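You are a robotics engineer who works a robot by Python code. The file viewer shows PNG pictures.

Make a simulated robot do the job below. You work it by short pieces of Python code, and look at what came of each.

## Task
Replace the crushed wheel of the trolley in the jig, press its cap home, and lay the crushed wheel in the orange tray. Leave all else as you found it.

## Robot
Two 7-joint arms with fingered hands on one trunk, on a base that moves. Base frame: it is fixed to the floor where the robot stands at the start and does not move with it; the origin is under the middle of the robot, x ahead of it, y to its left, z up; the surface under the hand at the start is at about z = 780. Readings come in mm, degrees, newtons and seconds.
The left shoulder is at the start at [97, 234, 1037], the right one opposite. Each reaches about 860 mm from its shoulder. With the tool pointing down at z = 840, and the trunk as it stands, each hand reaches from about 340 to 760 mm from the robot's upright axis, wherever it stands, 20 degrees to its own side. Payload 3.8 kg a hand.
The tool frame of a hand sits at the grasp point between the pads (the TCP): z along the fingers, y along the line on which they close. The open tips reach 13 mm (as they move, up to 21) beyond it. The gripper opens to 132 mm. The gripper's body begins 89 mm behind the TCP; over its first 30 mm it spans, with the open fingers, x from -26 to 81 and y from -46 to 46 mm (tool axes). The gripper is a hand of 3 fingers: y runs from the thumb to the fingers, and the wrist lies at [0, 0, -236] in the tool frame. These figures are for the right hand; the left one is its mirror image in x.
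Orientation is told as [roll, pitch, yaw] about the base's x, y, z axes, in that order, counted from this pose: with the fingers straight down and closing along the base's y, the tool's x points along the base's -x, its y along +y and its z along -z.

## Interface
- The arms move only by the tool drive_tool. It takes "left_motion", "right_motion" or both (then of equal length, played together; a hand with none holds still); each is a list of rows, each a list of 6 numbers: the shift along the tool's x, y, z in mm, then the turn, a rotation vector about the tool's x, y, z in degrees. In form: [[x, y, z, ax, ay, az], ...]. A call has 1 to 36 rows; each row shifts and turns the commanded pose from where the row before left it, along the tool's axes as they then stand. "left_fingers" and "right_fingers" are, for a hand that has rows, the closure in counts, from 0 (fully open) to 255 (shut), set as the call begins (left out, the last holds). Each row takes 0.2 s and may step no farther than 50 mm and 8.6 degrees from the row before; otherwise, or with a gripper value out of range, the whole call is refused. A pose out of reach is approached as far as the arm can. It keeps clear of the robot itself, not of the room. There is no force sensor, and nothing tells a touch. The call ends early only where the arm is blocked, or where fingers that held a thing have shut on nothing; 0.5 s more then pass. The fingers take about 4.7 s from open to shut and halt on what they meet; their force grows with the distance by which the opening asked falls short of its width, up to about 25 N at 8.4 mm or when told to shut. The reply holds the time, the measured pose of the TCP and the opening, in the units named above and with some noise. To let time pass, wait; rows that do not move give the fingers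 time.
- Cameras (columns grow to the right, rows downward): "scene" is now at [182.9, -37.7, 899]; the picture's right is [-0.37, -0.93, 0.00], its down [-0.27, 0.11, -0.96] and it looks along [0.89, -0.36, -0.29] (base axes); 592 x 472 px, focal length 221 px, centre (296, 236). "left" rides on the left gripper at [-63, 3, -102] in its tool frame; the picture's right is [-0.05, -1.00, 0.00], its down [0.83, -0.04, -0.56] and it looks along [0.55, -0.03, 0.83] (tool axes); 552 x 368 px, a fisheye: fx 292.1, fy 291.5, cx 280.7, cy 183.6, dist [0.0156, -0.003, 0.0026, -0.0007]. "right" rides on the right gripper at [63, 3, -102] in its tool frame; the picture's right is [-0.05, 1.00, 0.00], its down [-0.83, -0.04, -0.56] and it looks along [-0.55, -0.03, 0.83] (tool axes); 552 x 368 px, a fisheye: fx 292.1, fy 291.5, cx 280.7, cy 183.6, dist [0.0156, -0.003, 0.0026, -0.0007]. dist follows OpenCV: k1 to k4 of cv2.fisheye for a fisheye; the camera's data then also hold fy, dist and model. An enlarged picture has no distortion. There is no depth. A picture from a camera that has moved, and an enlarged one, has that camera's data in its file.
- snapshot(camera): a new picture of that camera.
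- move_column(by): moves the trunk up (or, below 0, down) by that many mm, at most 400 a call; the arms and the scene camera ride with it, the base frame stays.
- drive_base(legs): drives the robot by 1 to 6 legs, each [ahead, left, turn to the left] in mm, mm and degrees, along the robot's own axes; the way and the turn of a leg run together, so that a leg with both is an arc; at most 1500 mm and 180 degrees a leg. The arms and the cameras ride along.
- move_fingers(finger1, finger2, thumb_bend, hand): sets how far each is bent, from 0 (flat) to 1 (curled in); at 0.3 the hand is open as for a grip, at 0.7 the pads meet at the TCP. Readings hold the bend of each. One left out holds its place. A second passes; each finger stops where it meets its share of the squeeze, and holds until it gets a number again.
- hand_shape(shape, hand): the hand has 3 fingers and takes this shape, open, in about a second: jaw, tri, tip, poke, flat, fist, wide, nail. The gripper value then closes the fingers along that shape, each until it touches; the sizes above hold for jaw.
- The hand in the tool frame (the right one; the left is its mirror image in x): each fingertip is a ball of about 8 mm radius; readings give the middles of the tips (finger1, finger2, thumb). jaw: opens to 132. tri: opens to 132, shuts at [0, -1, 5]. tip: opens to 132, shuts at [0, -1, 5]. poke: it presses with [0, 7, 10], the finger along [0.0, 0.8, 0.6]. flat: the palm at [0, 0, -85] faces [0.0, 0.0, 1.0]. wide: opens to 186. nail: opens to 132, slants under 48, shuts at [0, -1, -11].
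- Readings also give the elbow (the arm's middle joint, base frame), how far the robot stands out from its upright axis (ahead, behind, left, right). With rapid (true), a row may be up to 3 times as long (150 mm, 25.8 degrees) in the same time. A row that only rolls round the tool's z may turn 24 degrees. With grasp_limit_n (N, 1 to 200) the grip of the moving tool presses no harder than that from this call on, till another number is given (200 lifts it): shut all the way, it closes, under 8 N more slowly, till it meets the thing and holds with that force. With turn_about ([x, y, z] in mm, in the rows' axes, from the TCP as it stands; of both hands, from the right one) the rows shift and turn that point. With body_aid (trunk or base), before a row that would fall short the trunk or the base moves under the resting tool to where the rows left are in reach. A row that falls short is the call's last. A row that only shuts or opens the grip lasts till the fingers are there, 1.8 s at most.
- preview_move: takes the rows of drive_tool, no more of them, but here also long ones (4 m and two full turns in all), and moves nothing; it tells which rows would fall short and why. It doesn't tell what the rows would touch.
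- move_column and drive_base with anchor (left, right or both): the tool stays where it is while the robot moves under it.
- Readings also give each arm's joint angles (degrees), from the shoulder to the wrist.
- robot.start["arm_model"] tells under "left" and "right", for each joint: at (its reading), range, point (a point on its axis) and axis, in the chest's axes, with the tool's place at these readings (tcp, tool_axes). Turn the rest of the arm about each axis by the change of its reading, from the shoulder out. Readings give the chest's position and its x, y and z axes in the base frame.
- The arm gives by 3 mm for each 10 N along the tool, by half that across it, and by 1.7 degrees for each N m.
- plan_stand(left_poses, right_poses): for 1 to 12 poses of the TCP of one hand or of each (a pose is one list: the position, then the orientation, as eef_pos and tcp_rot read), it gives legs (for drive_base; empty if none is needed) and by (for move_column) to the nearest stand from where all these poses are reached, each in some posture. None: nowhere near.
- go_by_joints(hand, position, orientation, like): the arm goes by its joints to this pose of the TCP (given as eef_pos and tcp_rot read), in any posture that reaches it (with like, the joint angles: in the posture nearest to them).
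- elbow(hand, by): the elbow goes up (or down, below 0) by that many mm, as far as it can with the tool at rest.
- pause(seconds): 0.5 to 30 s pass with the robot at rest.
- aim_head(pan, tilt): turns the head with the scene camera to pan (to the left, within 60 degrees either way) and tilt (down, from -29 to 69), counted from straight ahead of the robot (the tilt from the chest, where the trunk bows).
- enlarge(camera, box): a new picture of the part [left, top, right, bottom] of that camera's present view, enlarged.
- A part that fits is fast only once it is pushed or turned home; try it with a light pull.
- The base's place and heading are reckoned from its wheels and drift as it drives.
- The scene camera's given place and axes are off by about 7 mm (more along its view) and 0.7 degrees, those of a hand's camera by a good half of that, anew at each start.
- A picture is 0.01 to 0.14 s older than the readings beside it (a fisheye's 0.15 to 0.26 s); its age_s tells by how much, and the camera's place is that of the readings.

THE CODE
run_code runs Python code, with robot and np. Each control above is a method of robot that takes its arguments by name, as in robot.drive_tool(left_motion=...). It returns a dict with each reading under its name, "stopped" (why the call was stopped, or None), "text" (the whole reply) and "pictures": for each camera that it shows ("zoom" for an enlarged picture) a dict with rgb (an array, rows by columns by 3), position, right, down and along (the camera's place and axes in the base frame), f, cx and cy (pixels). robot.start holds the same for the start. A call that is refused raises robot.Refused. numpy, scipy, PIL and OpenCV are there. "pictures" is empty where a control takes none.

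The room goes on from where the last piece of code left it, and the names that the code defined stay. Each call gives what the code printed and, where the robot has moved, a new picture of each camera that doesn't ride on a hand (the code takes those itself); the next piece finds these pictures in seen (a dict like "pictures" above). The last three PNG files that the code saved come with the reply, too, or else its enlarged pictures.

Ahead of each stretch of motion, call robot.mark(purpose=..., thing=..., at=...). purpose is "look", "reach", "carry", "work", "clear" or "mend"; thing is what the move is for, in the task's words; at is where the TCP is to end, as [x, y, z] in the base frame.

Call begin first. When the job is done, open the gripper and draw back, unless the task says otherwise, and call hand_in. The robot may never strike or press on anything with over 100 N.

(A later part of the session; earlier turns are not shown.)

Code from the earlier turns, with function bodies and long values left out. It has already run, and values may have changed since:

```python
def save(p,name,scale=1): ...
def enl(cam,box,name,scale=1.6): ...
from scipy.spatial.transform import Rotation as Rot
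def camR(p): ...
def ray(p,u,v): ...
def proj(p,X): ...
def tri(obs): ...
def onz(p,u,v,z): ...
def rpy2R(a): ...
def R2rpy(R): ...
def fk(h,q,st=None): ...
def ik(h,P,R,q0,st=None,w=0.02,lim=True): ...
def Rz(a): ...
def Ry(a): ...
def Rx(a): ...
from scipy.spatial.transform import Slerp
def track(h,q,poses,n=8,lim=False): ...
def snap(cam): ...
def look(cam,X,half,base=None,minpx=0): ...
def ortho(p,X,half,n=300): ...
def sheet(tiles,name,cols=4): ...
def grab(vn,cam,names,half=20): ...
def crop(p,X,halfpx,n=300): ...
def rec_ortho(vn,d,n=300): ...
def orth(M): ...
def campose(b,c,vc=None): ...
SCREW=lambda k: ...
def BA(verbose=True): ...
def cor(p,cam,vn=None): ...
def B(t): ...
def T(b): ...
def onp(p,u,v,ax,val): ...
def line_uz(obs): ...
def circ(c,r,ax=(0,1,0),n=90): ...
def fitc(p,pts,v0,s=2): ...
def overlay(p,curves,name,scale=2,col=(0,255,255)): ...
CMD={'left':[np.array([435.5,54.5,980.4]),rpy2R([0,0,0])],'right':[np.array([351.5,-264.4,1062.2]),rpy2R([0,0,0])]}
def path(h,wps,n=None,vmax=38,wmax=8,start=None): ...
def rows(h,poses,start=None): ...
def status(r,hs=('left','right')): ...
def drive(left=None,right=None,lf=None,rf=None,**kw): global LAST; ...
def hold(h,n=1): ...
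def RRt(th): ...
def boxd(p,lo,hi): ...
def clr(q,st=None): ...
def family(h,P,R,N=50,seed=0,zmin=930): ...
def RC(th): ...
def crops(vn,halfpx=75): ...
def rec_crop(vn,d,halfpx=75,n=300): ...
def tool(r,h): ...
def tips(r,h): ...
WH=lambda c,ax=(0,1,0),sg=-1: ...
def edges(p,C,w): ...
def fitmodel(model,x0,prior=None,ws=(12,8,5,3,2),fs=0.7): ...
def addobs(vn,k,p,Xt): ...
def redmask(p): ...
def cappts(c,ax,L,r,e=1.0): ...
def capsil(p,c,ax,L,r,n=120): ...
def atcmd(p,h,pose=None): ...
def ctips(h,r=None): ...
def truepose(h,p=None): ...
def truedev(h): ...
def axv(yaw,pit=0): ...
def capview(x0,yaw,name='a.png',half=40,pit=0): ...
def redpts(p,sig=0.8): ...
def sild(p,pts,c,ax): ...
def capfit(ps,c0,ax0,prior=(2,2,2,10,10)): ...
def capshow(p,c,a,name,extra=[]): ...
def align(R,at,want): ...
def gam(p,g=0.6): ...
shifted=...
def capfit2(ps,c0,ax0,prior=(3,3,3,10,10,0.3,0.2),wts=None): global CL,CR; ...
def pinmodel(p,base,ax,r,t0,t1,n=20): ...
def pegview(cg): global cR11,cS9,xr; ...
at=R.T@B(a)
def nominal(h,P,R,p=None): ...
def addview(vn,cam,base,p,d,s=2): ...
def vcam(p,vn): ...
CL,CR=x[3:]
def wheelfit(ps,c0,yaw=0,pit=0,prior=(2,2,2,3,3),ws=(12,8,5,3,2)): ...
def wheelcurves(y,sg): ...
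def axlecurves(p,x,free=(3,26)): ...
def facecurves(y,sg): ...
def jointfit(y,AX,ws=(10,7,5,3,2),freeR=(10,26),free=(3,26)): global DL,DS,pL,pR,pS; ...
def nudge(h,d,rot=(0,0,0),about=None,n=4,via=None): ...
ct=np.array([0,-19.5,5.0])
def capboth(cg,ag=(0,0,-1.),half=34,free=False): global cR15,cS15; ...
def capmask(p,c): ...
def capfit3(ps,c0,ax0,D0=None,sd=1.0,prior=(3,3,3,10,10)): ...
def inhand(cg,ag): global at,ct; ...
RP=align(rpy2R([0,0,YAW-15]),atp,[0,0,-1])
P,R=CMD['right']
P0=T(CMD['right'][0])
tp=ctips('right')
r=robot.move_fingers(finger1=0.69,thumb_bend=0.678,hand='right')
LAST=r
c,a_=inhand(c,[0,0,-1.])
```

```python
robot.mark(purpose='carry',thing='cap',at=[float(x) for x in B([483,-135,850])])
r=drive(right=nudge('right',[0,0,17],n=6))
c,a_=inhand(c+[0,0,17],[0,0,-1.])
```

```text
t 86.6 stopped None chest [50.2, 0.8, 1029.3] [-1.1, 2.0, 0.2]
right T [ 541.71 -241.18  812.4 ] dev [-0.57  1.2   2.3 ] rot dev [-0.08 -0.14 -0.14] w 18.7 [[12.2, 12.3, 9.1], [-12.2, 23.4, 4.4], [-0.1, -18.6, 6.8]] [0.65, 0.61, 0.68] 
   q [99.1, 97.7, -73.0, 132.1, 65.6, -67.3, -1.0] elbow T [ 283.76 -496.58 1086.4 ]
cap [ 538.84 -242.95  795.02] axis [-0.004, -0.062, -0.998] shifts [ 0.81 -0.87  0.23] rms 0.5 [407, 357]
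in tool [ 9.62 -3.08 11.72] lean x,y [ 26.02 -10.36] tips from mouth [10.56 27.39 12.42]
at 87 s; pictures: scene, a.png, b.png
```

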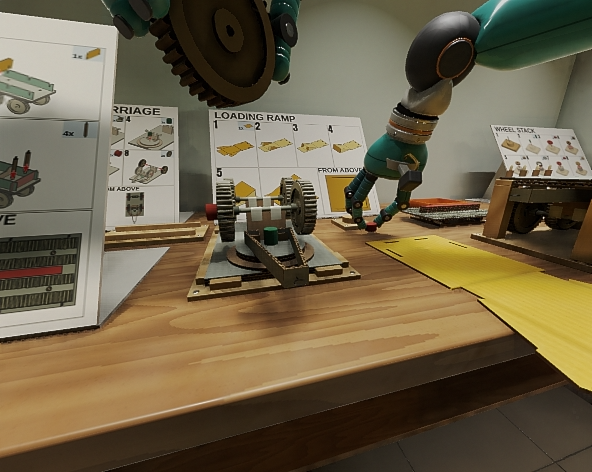

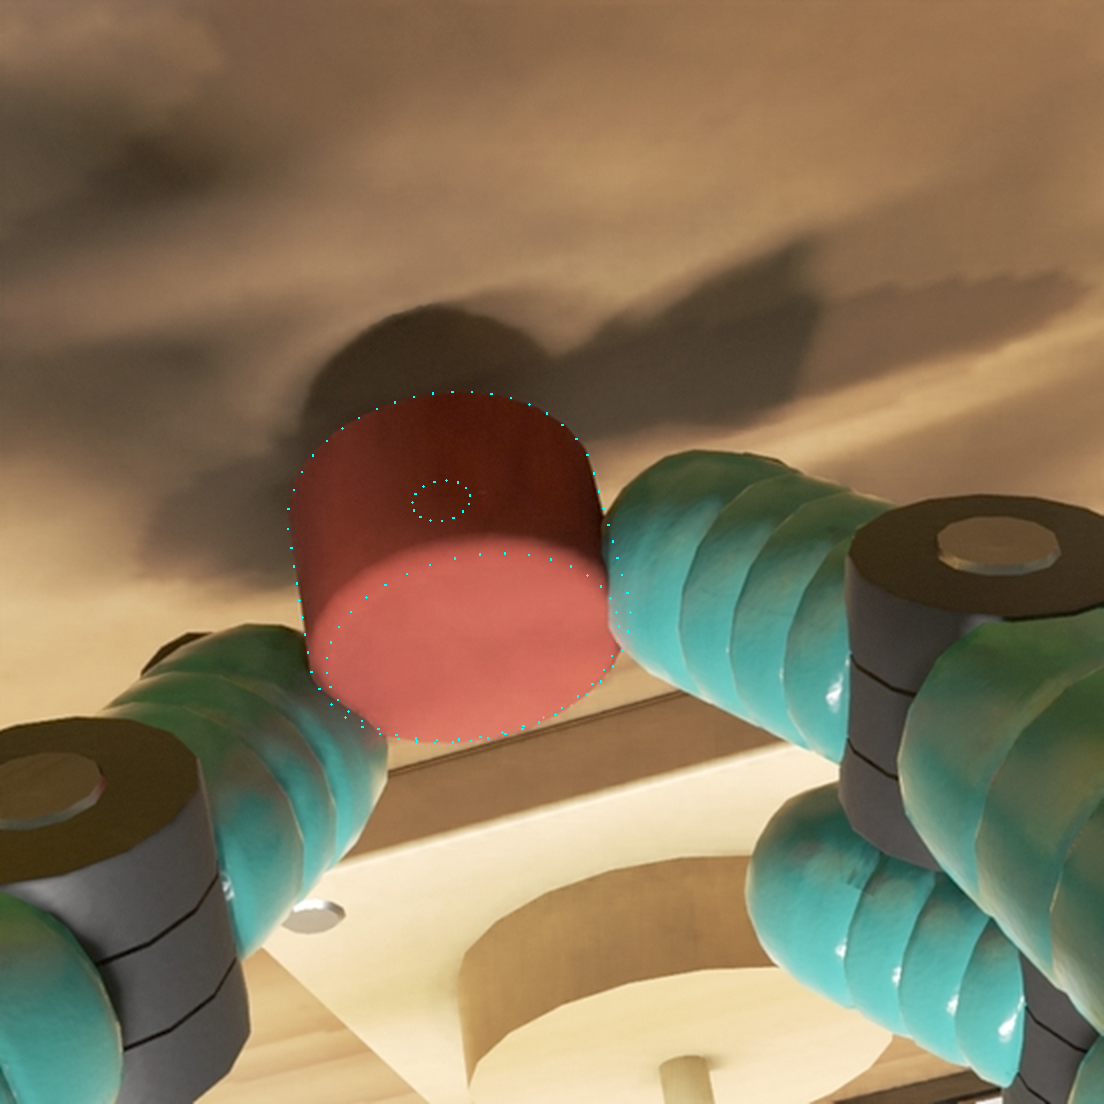

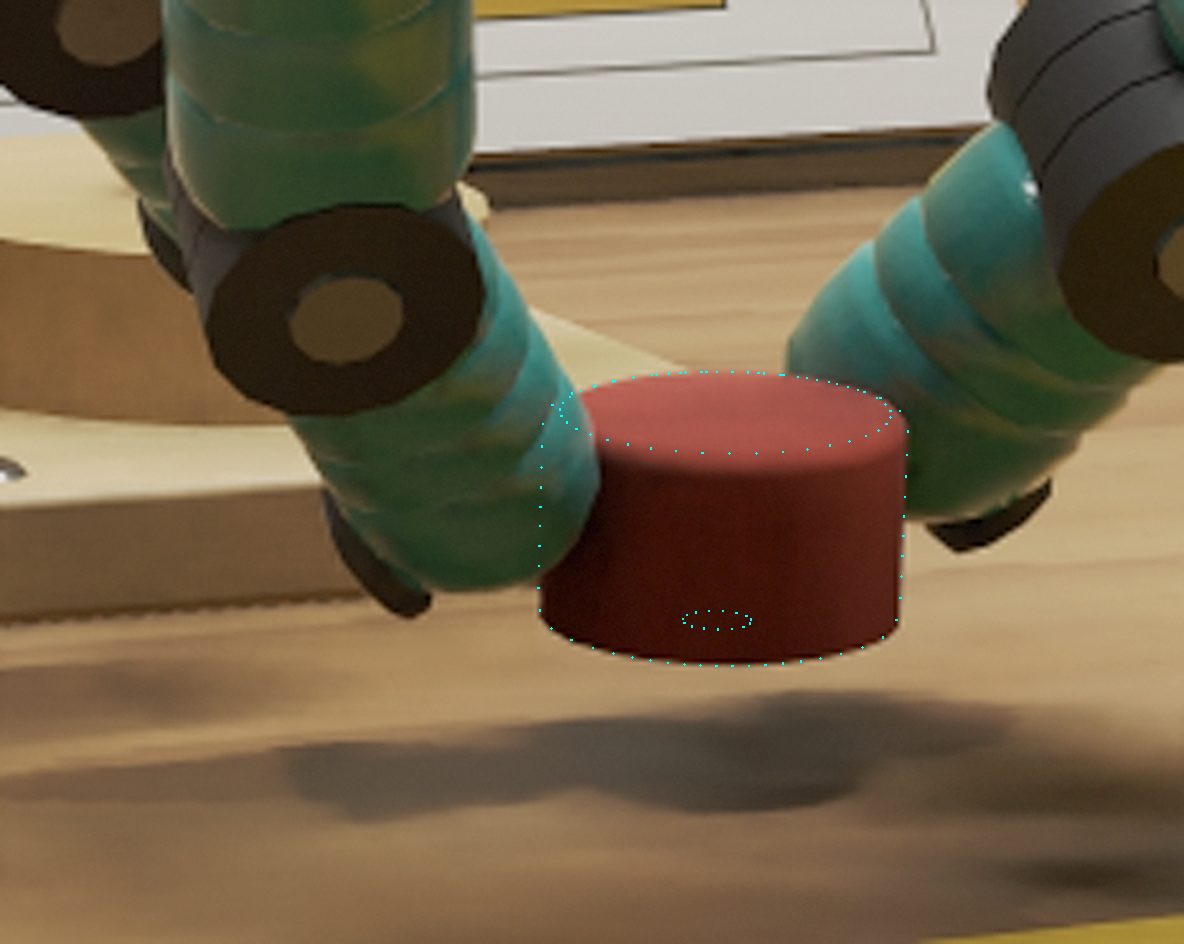

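```python
def frame(a,z):
    a=np.array(a,float)/np.linalg.norm(a);b=np.array(z,float)-a*(a@z);b/=np.linalg.norm(b);return np.c_[a,b,np.cross(a,b)]
def axlefit(AX0):
    m=B([483,-75,849]);s=cor(look('scene',m,44),'scene');l_=atcmd(look('left',m,48),'left')
    x,i=fitmodel(lambda x:[(p,C) for p in (s,l_) for C in axlecurves(p,x,None)],AX0,prior=[2,0.01,2,2,0.3],ws=(14,10,7,5,3,2));print('axle',x,i);return x
AXw=axlefit(np.array([482.7,-115.5,848,1.4,0.3]))
a=axv(AXw[3],0.2)
RI_=frame(B(a),np.array([0,0,-1.]))@frame(at,np.array([0,0,1.])).T
ch=AXw[:3]-a*(12+CL/2);PH=B(ch)-RI_@ct;print(T(PH),R2rpy(RI_))
P,R=CMD['right'];sl=Slerp([0,1],Rot.from_matrix([R,RI_]))
pr=path('right',[(P+B([-4,8,50]),sl(0.22).as_matrix()),(PH+B([4,-45,12]),sl(0.88).as_matrix()),(PH,RI_)],wmax=7)
q=np.array(LAST['right_joint angles'])
for p,R_ in pr[::3]:
    q,e=ik('right',p,R_,q);print(T(p).round(0),'housing',T(p+R_@[81,0,-89]).round(0),'wrist',T(p+R_@[0,0,-236]).round(0),q.round(0),clr(q))
t=robot.preview_move(right_motion=rows('right',pr))['text'];print(len(pr),t)
```

```text
axle [ 484.78 -115.5   847.79    3.04    0.47] n=86/96 rms=0.85
[ 485.77 -149.19  844.37] [ -35.38   54.71 -135.34]
[ 542. -242.  813.] housing [ 432. -221.  857.] wrist [ 435. -244. 1023.] [ 99.  98. -73. 131.  67. -67.  -1.] (225, 179, 207)
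[ 538. -236.  837.] housing [ 442. -205.  903.] wrist [ 467. -257. 1061.] [103.  98. -70. 124.  86. -70.  -1.] (242, 201, 214)
[ 529. -228.  852.] housing [ 457. -194.  942.] wrist [ 499. -280. 1080.] [103.  97. -68. 116. 103. -71.   2.] (245, 210, 215)
[ 519. -219.  858.] housing [ 475. -191.  966.] wrist [ 521. -310. 1076.] [102.  98. -69. 109. 118. -71.   6.] (229, 205, 214)
[ 508. -209.  858.] housing [ 492. -196.  976.] wrist [ 529. -341. 1052.] [ 98.  99. -70. 106. 132. -67.  10.] (198, 184, 212)
[ 497. -193.  855.] housing [ 507. -202.  974.] wrist [ 523. -364. 1016.] [ 93. 101. -72. 106. 147. -61.  13.] (156, 150, 210)
[ 488. -164.  848.] housing [ 516. -198.  960.] wrist [ 504. -365.  971.] [ 87. 101. -74. 109. 162. -52.  14.] (111, 108, 204)
21 every row is in reach
right fingertips at the last pose, as now bent (base frame): [[480.0, -200.0, 846.0], [479.0, -216.0, 825.0], [446.0, -199.0, 848.0]]
at 87 s; pictures: scene, 371_zoom.png, 373_zoom.png
```

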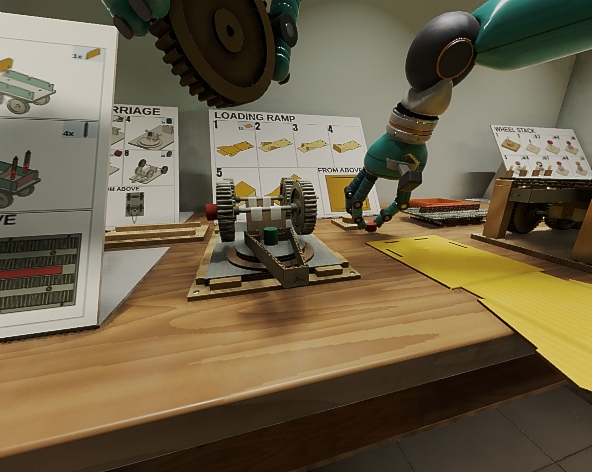

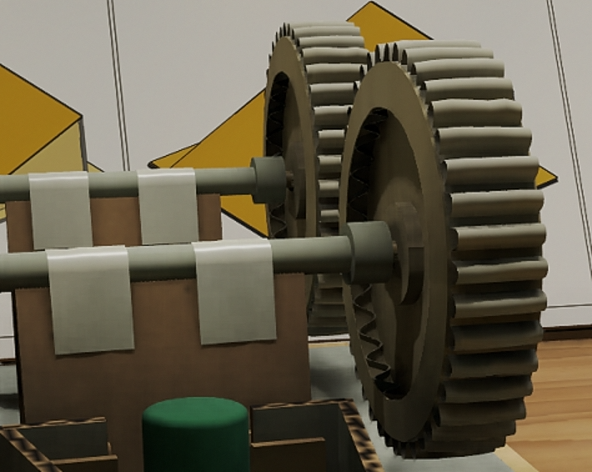

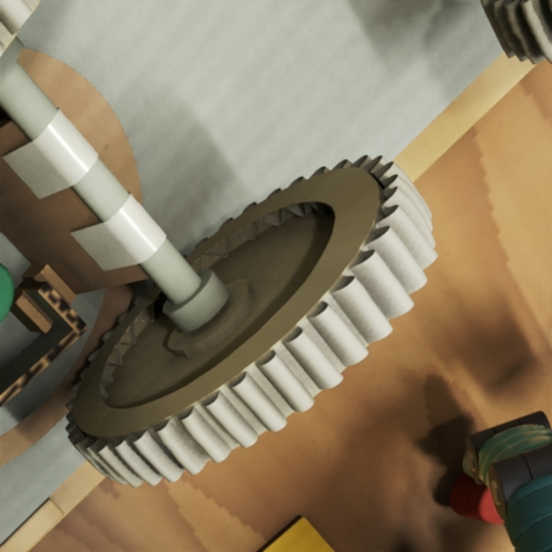

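```python
robot.mark(purpose='carry',thing='cap',at=[float(x) for x in PH])
r=drive(right=pr+[pr[-1]]);print(clr(r['right_joint angles'],r))
c,a_=inhand(ch,a)
pR=atcmd(look('right',B([484,-112,850]),50),'right')
overlay(pR,[capsil(pR,c,a_,CL,CR,60)]+axlecurves(pR,AXw,(2,10))+facecurves(np.r_[AXw[:3]+19*a,3,0],-1),'c.png')
```

```text
t 91.3 stopped None chest [50.6, -0.3, 1029.7] [-1.1, 2.0, 0.2]
right T [ 484.53 -148.94  846.3 ] dev [-1.24  0.25  1.93] rot dev [-0.18 -0.06 -0.09] w 18.6 [[12.2, 12.3, 9.1], [-12.2, 23.4, 4.4], [-0.1, -18.6, 6.8]] [0.65, 0.61, 0.68] 
   q [78.1, 100.1, -65.2, 110.5, 163.5, -48.2, 17.2] elbow T [ 265.95 -512.49 1068.8 ]
(102, 98, 193)
cap [ 485.51 -134.02  847.85] axis [-0.072, 0.997, -0.002] shifts [-1.89  0.36 -1.84] rms 0.77 [376, 422]
in tool [ 9.66 -3.37 11.74] lean x,y [ 25.29 -11.31] tips from mouth [10.93 27.68 12.15]
at 91 s; pictures: scene, a.png, b.png, c.png
```

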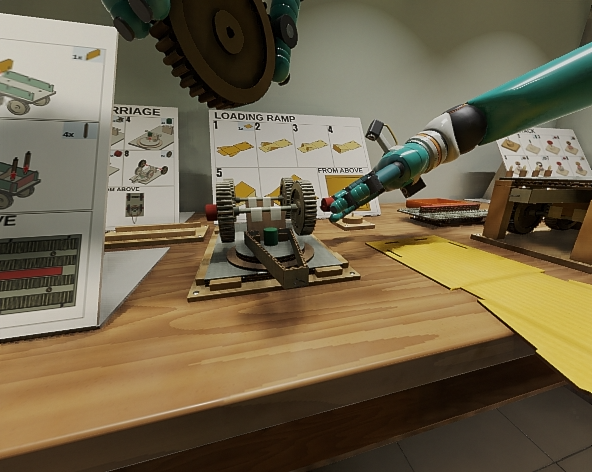

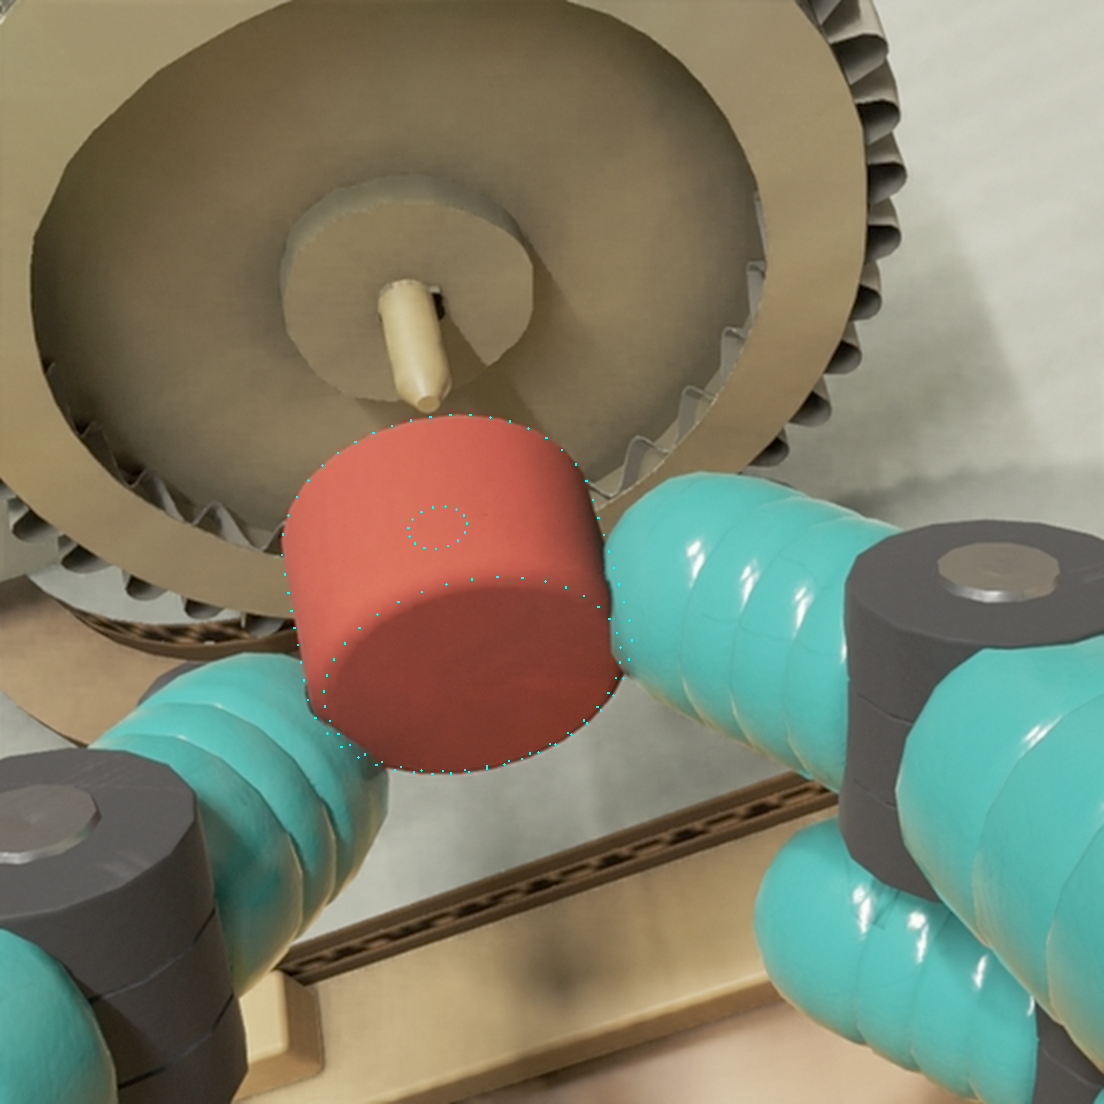

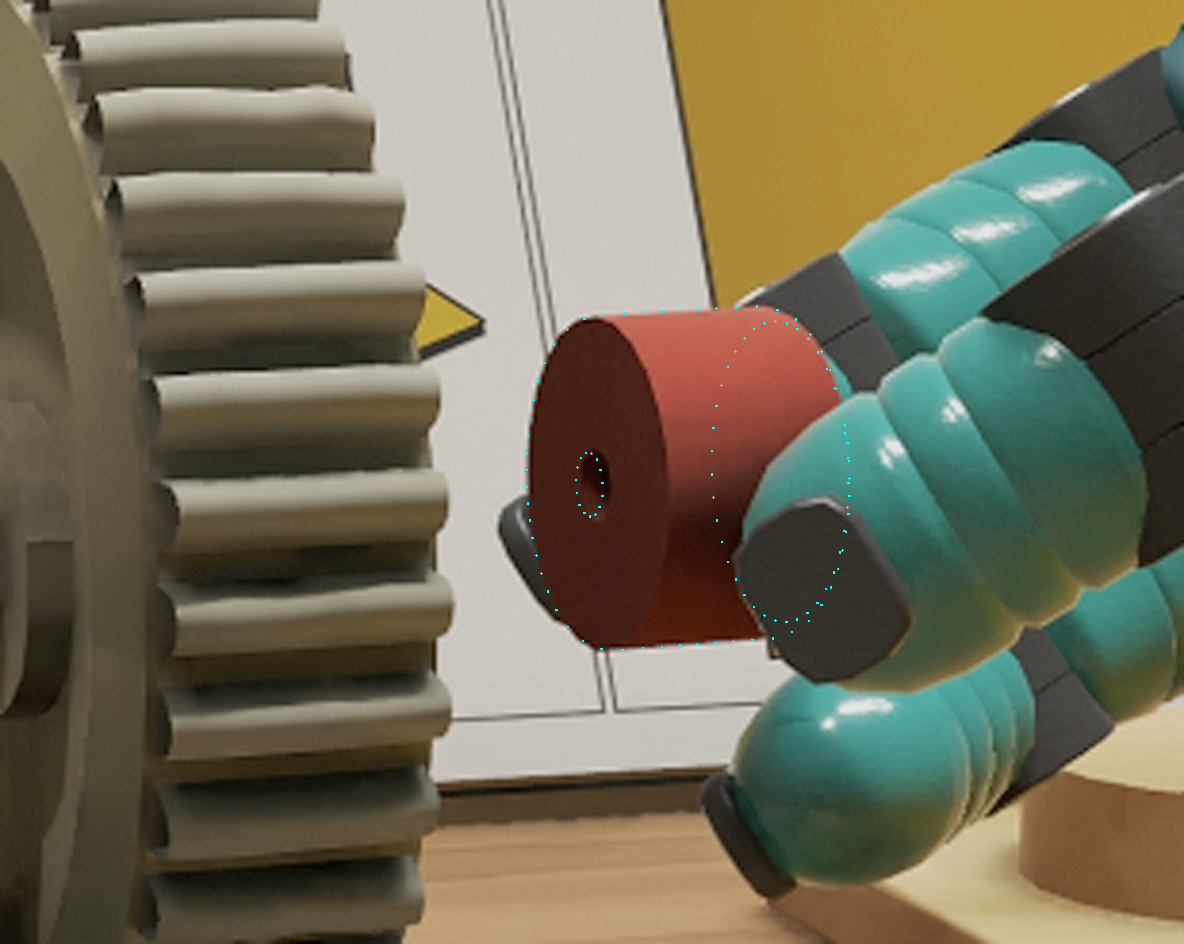

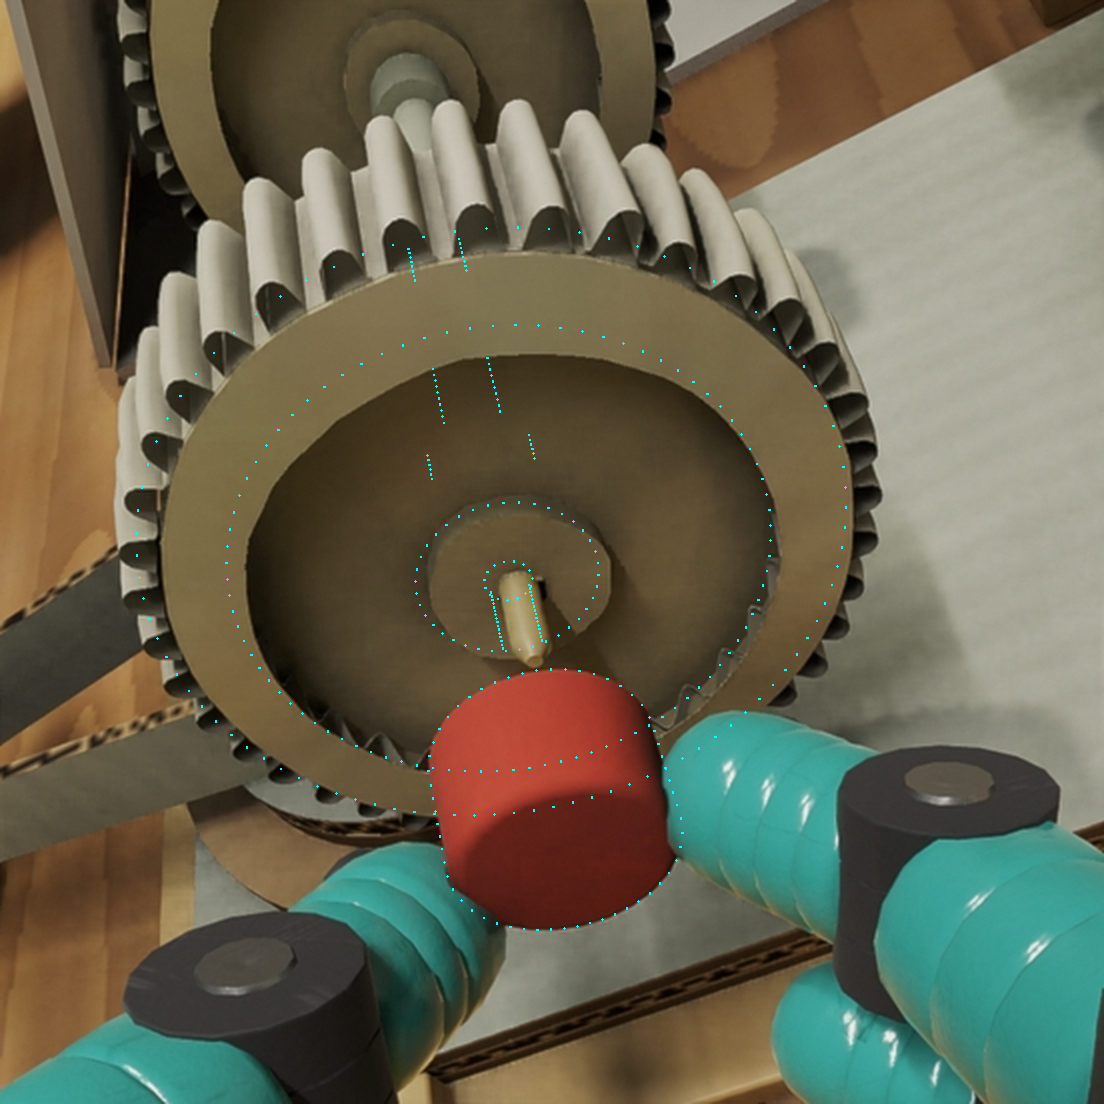

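```python
def capaxle(cg,ag,AX0,tipvis=True,free=(3.2,9.5),ws=(10,7,5,3,2),show=True):
    global ct,at,qR,qS
    qR=atcmd(look('right',B([484,-116,850]),38),'right');s1=cor(look('scene',B(cg),30),'scene');s2=cor(look('scene',B([483,-88,849]),56),'scene');q2=atcmd(look('right',B([480,-15,848]),40),'right')
    c,a,cs=capfit3([qR,s1],cg,ag,sd=1.5);sh=T(cs[1]['position']-s1['position']);qS=shifted(s2,sh)
    def model(x):
        d=axv(x[3],x[4]);M=[(qS,C) for C in axlecurves(qS,x,None)]+[(q2,C) for C in pinmodel(q2,x[:3],d,3.2,94,101,8)]
        if free:M+=[(qR,C) for C in pinmodel(qR,x[:3],d,1.95,free[0],free[1],14)]
        if tipvis:M+=[(qR,circ(x[:3],0.8,d,14))]
        return M
    x,i=fitmodel(model,AX0,prior=[2,1 if tipvis else 0.01,2,2,0.3],ws=ws);d=axv(x[3],x[4]);o=c+a*CL/2-x[:3]
    print('axle',x,i,'\n mouth: along',(o@d).round(2),'off',o-(o@d)*d,'axis diff deg',np.degrees(a-d))
    M=model(x);line=[x[:3]-d*np.arange(0,28,1.5)[:,None]]
    capshow(gam(qR,0.8),c,a,'a.png',[C for p,C in M if p is qR]+line);capshow(gam(qS,0.8),c,a,'b.png',[C for p,C in M if p is qS]+line)
    P,R=CMD['right'];ct=R.T@(B(c)-P);at=R.T@B(a);print(' in tool',ct,np.degrees(np.arcsin(at[:2])));return c,a,x
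c,a_,AX=capaxle(c,a_,np.array([485.6,-115.5,846,3,0.4]))
```

```text
cap [ 485.5  -133.92  847.8 ] axis [-0.072, 0.997, -0.002] shifts [-2.    0.48 -1.88] rms 0.73 [366, 422]
axle [ 484.85 -115.9   845.55    2.59    0.39] n=82/106 rms=0.62 
 mouth: along -11.4 off [-0.35 -0.03  2.3 ] axis diff deg [-1.52 -0.09 -0.52]
 in tool [ 9.65 -3.38 11.85] [ 25.26 -11.26]
at 91 s; pictures: a.png, b.png
```

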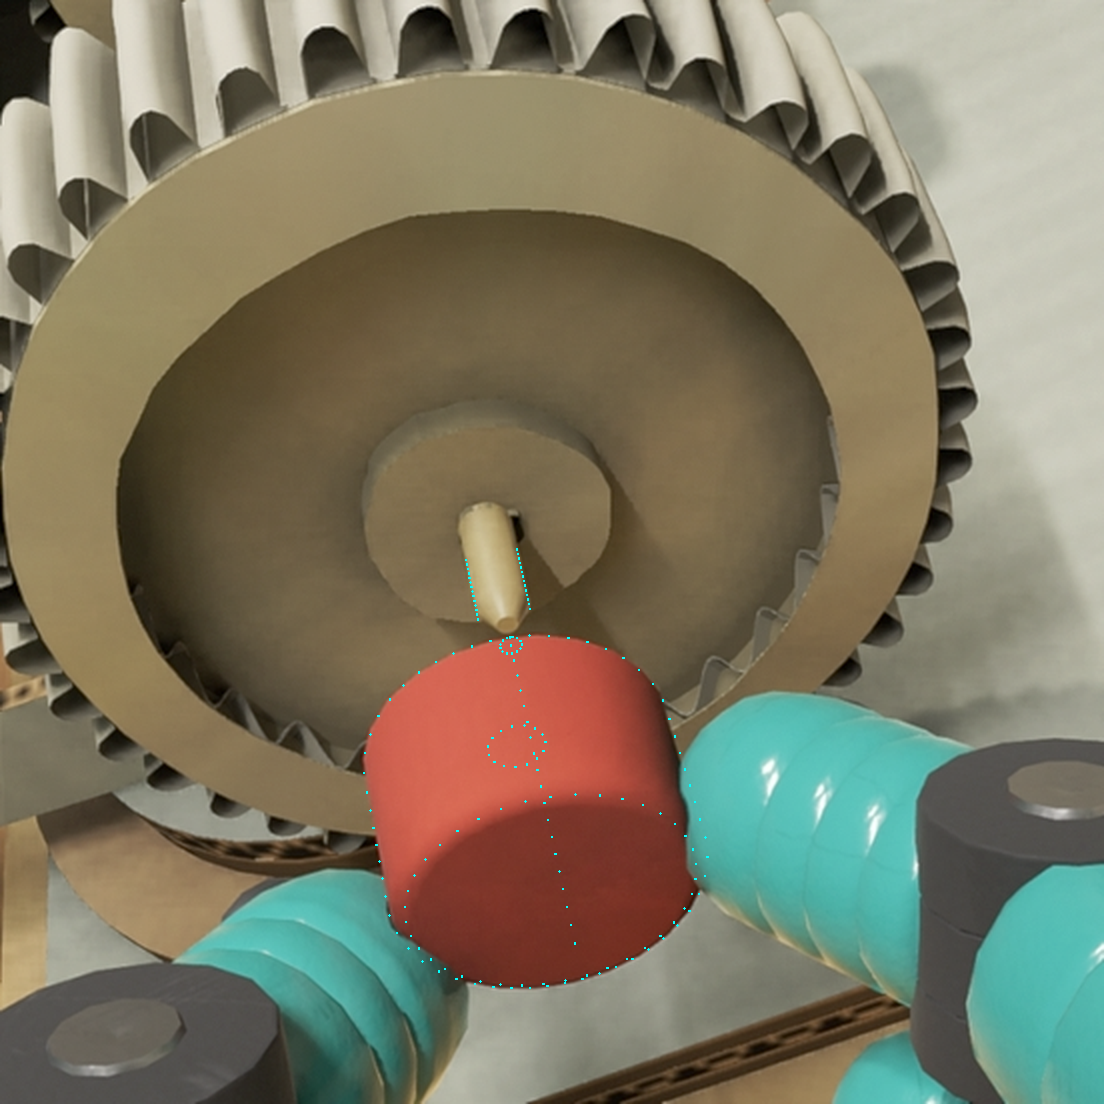

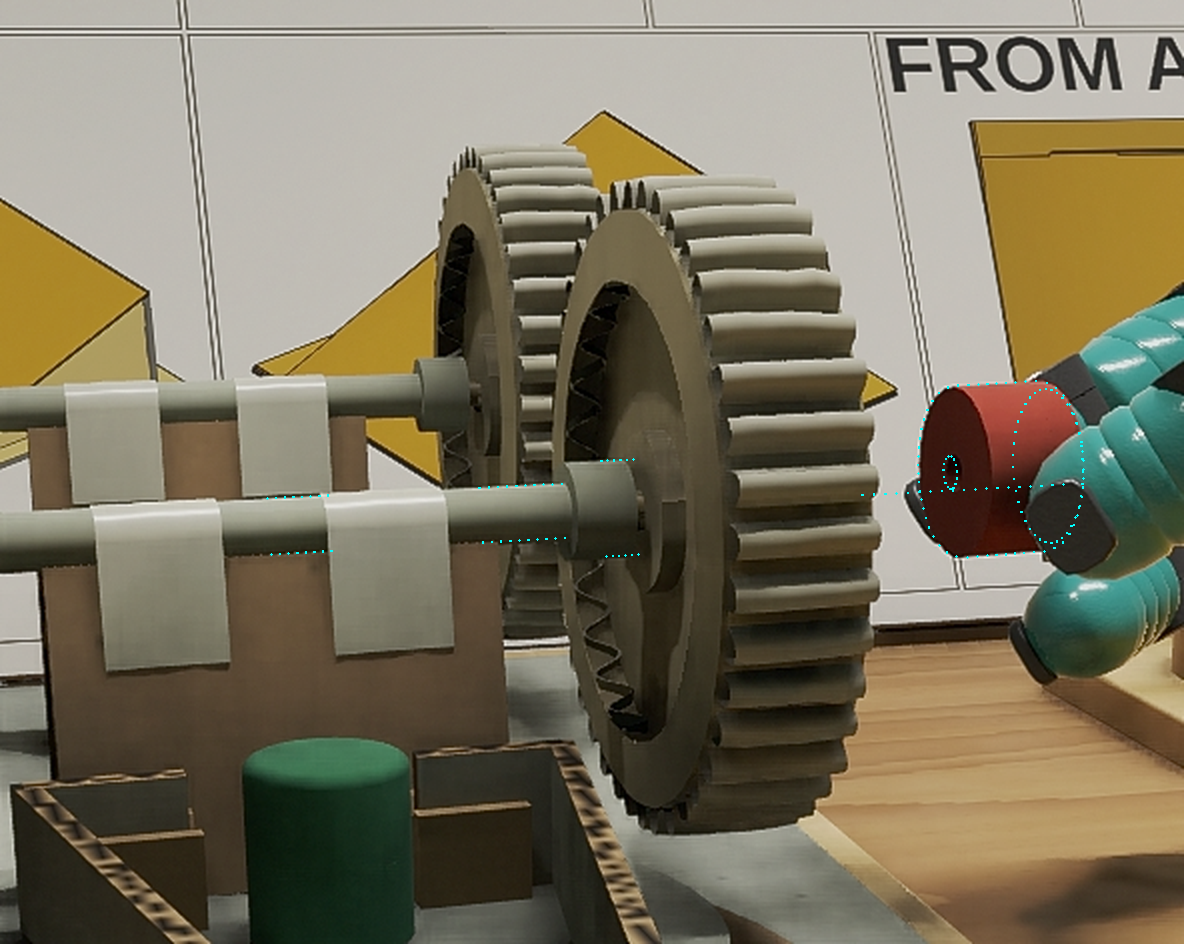

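```python
print(T(CMD['right'][0]), R2rpy(CMD['right'][1]), c, a_, AX)
```

```text
[ 485.77 -149.19  844.37] [ -35.38   54.71 -135.34] [ 485.5  -133.92  847.8 ] [-0.07  1.   -0.  ] [ 484.85 -115.9   845.55    2.59    0.39]
at 91 s; pictures: none, as the robot has not moved
```

```python
mouth=c+a_*CL/2
dv=np.array([-0.1,10.0,-2.25])
robot.mark(purpose='carry',thing='cap',at=list(map(float,CMD['right'][0]+B(dv))))
r=nudge('right',dv,rot=(0.4,0,-1.5),about=mouth,n=4)
P,R=CMD['right']
c,a_,AX=capaxle(T(P+R@ct),T(R@at),np.array([484.8,-114.5,845.55,2.59,0.39]),tipvis=False,free=(3.2,9.0))
```

```text
cap [ 485.48 -133.91  847.78] axis [-0.074, 0.997, -0.002] shifts [-2.01  0.52 -1.89] rms 0.75 [365, 421]
axle [ 484.76 -114.5   845.51    2.58    0.42] n=82/92 rms=0.57 
 mouth: along -12.79 off [-0.35 -0.03  2.35] axis diff deg [-1.67 -0.1  -0.54]
 in tool [ 9.64 -3.39 11.87] [ 25.22 -11.39]
at 91 s; pictures: a.png, b.png
```

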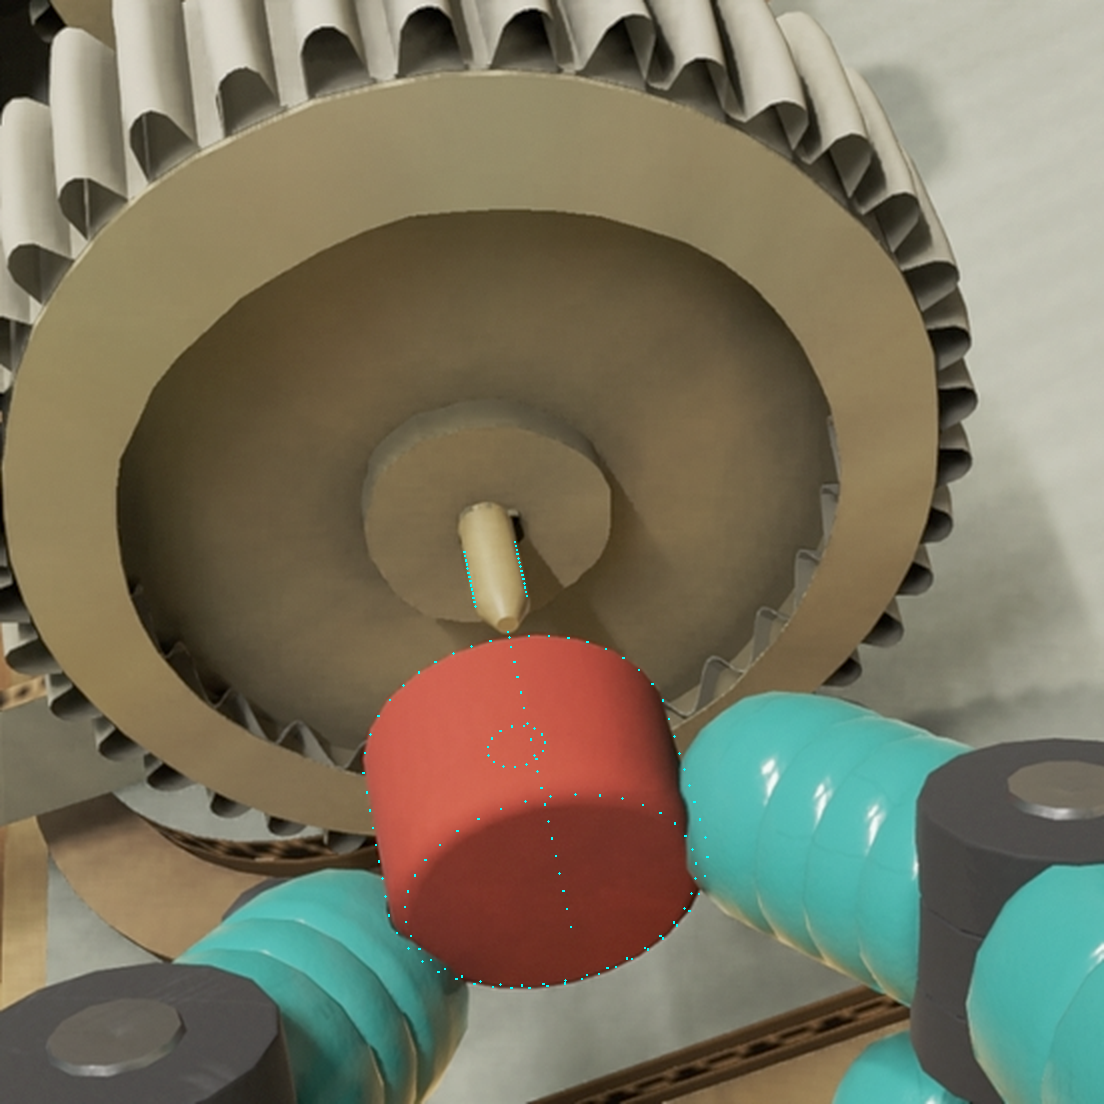

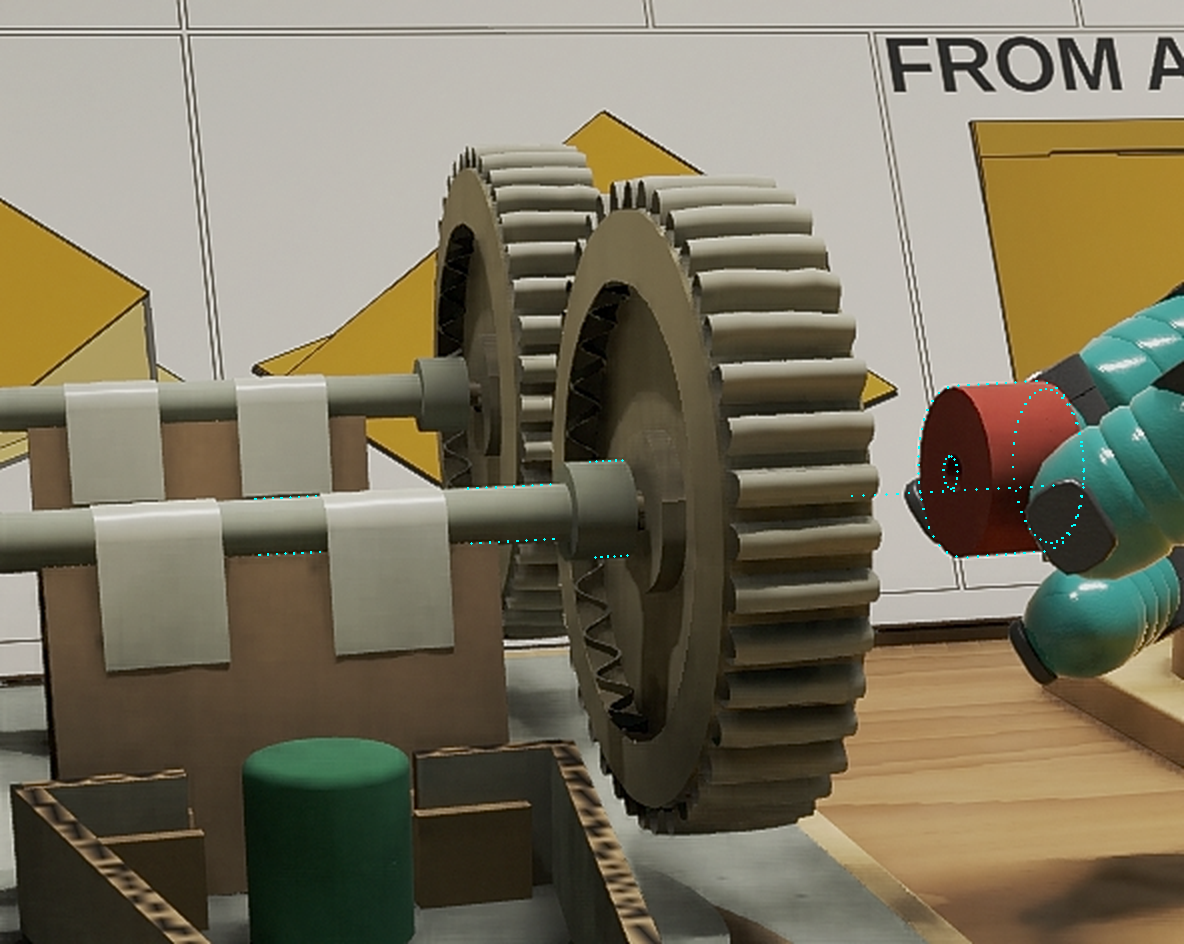

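```python
mouth=c+a_*CL/2
dv=np.array([-0.1,10.0,-2.3])
robot.mark(purpose='carry',thing='cap',at=list(map(float,CMD['right'][0]+B(dv))))
r=drive(right=nudge('right',dv,rot=(0.4,0,-1.5),about=mouth,n=4))
P,R=CMD['right']
c,a_,AX=capaxle(T(P+R@ct),T(R@at),np.array([484.76,-114.0,845.55,2.59,0.39]),tipvis=False,free=(7.5,9.5))
```

```text
t 92.3 stopped None chest [50.6, -0.2, 1029.7] [-1.1, 2.0, 0.2]
right T [ 484.66 -139.75  841.7 ] dev [-0.44 -0.57 -0.21] rot dev [-0.17 -0.17  0.06] w 18.6 [[12.2, 12.3, 9.1], [-12.2, 23.4, 4.4], [-0.1, -18.6, 6.8]] [0.65, 0.61, 0.68] 
   q [77.5, 99.8, -65.2, 112.5, 163.8, -44.6, 17.5] elbow T [ 265.95 -512.49 1065.6 ]
cap [ 485.27 -124.13  845.6 ] axis [-0.026, 1.0, 0.006] shifts [-2.04  2.67 -0.99] rms 1.08 [345, 391]
axle [ 485.69 -114.    846.24    3.34    0.58] n=79/92 rms=0.56 
 mouth: along -3.48 off [-0.79 -0.04 -0.57] axis diff deg [ 1.84  0.08 -0.22]
 in tool [ 9.71 -3.35 11.61] [ 25.82 -10.24]
at 92 s; pictures: scene, a.png, b.png
```

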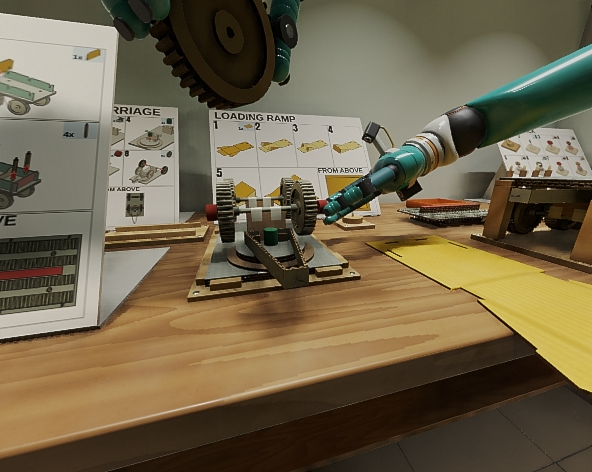

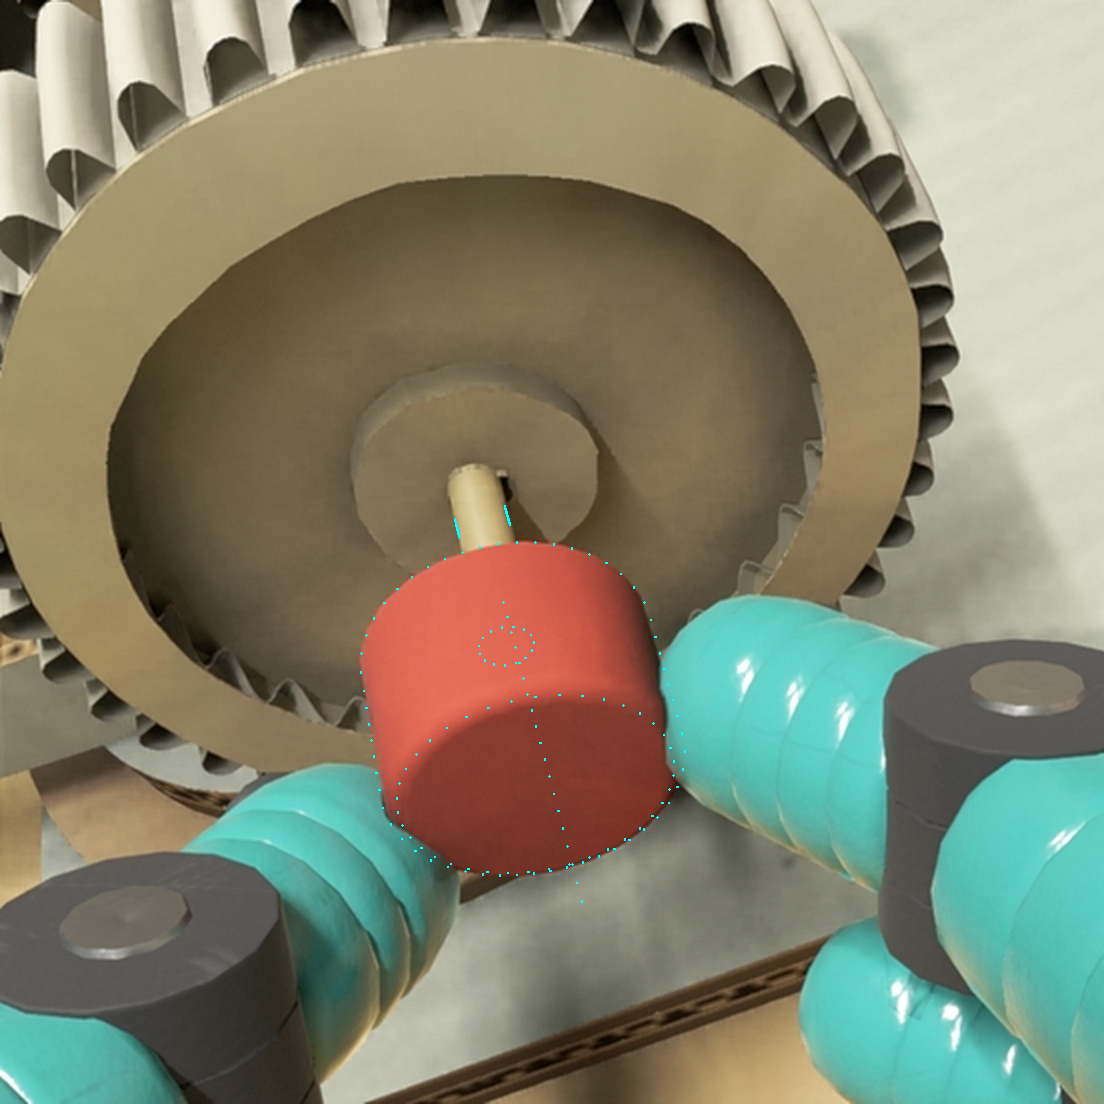

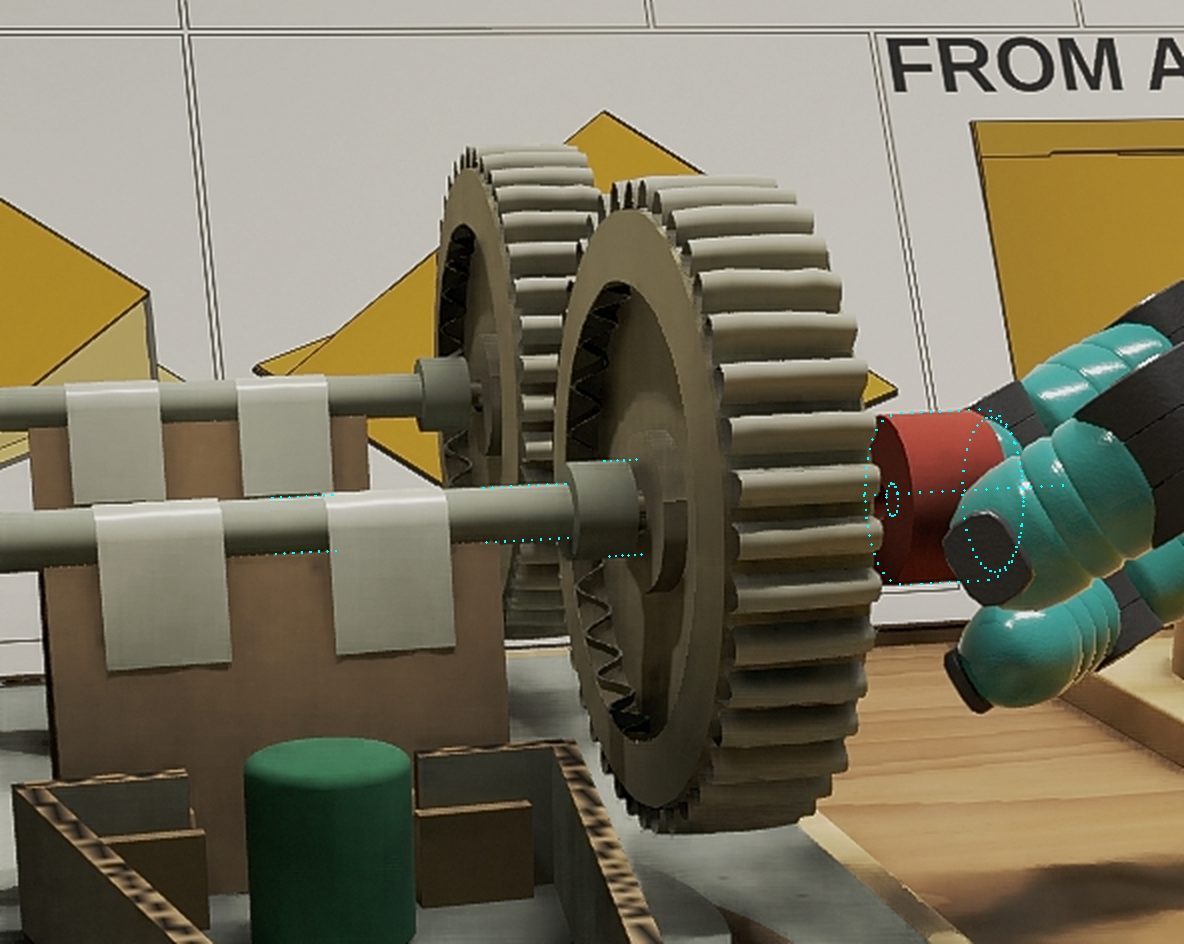

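```python
ct=np.array([9.64,-3.39,11.87]);s_=np.sin(np.radians([25.22,-11.39]));at=np.r_[s_,np.sqrt(1-s_@s_)]
CT0,AT0=ct.copy(),at.copy()
sBefore=look('scene',B([483,-100,849]),56)
d=axv(2.8,0.4);P,R=CMD['right']
P1=P+B(np.array([0.6,0,0.55])+d*2.0);P2=P1+B(d*6.0)
robot.mark(purpose='work',thing='cap',at=list(map(float,P2)))
r=drive(right=[(P+B(np.array([0.5,0,0.45])+d*0.8),R)]+[(P1+(P2-P1)*k,R) for k in (0,0.25,0.5,0.75,1)])
P,R=CMD['right'];cg=T(P+R@CT0);ag=T(R@AT0)
qR=atcmd(look('right',B([484,-116,850]),38),'right');s2=cor(look('scene',B([483,-88,849]),56),'scene')
capshow(gam(qR,0.8),cg,ag,'a.png');save(gam(s2,0.8),'b.png',2)
```

```text
t 94.0 stopped None chest [50.6, -0.2, 1029.7] [-1.1, 2.0, 0.2]
right T [ 484.79 -130.55  844.1 ] dev [-0.52  0.64  1.58] rot dev [-0.17 -0.17  0.06] w 18.6 [[12.2, 12.3, 9.1], [-12.2, 23.4, 4.4], [-0.1, -18.6, 6.8]] [0.65, 0.61, 0.68] 
   q [78.2, 98.9, -65.0, 113.1, 162.5, -43.5, 19.2] elbow T [ 269.5  -509.51 1062.1 ]
at 94 s; pictures: scene, a.png, b.png
```

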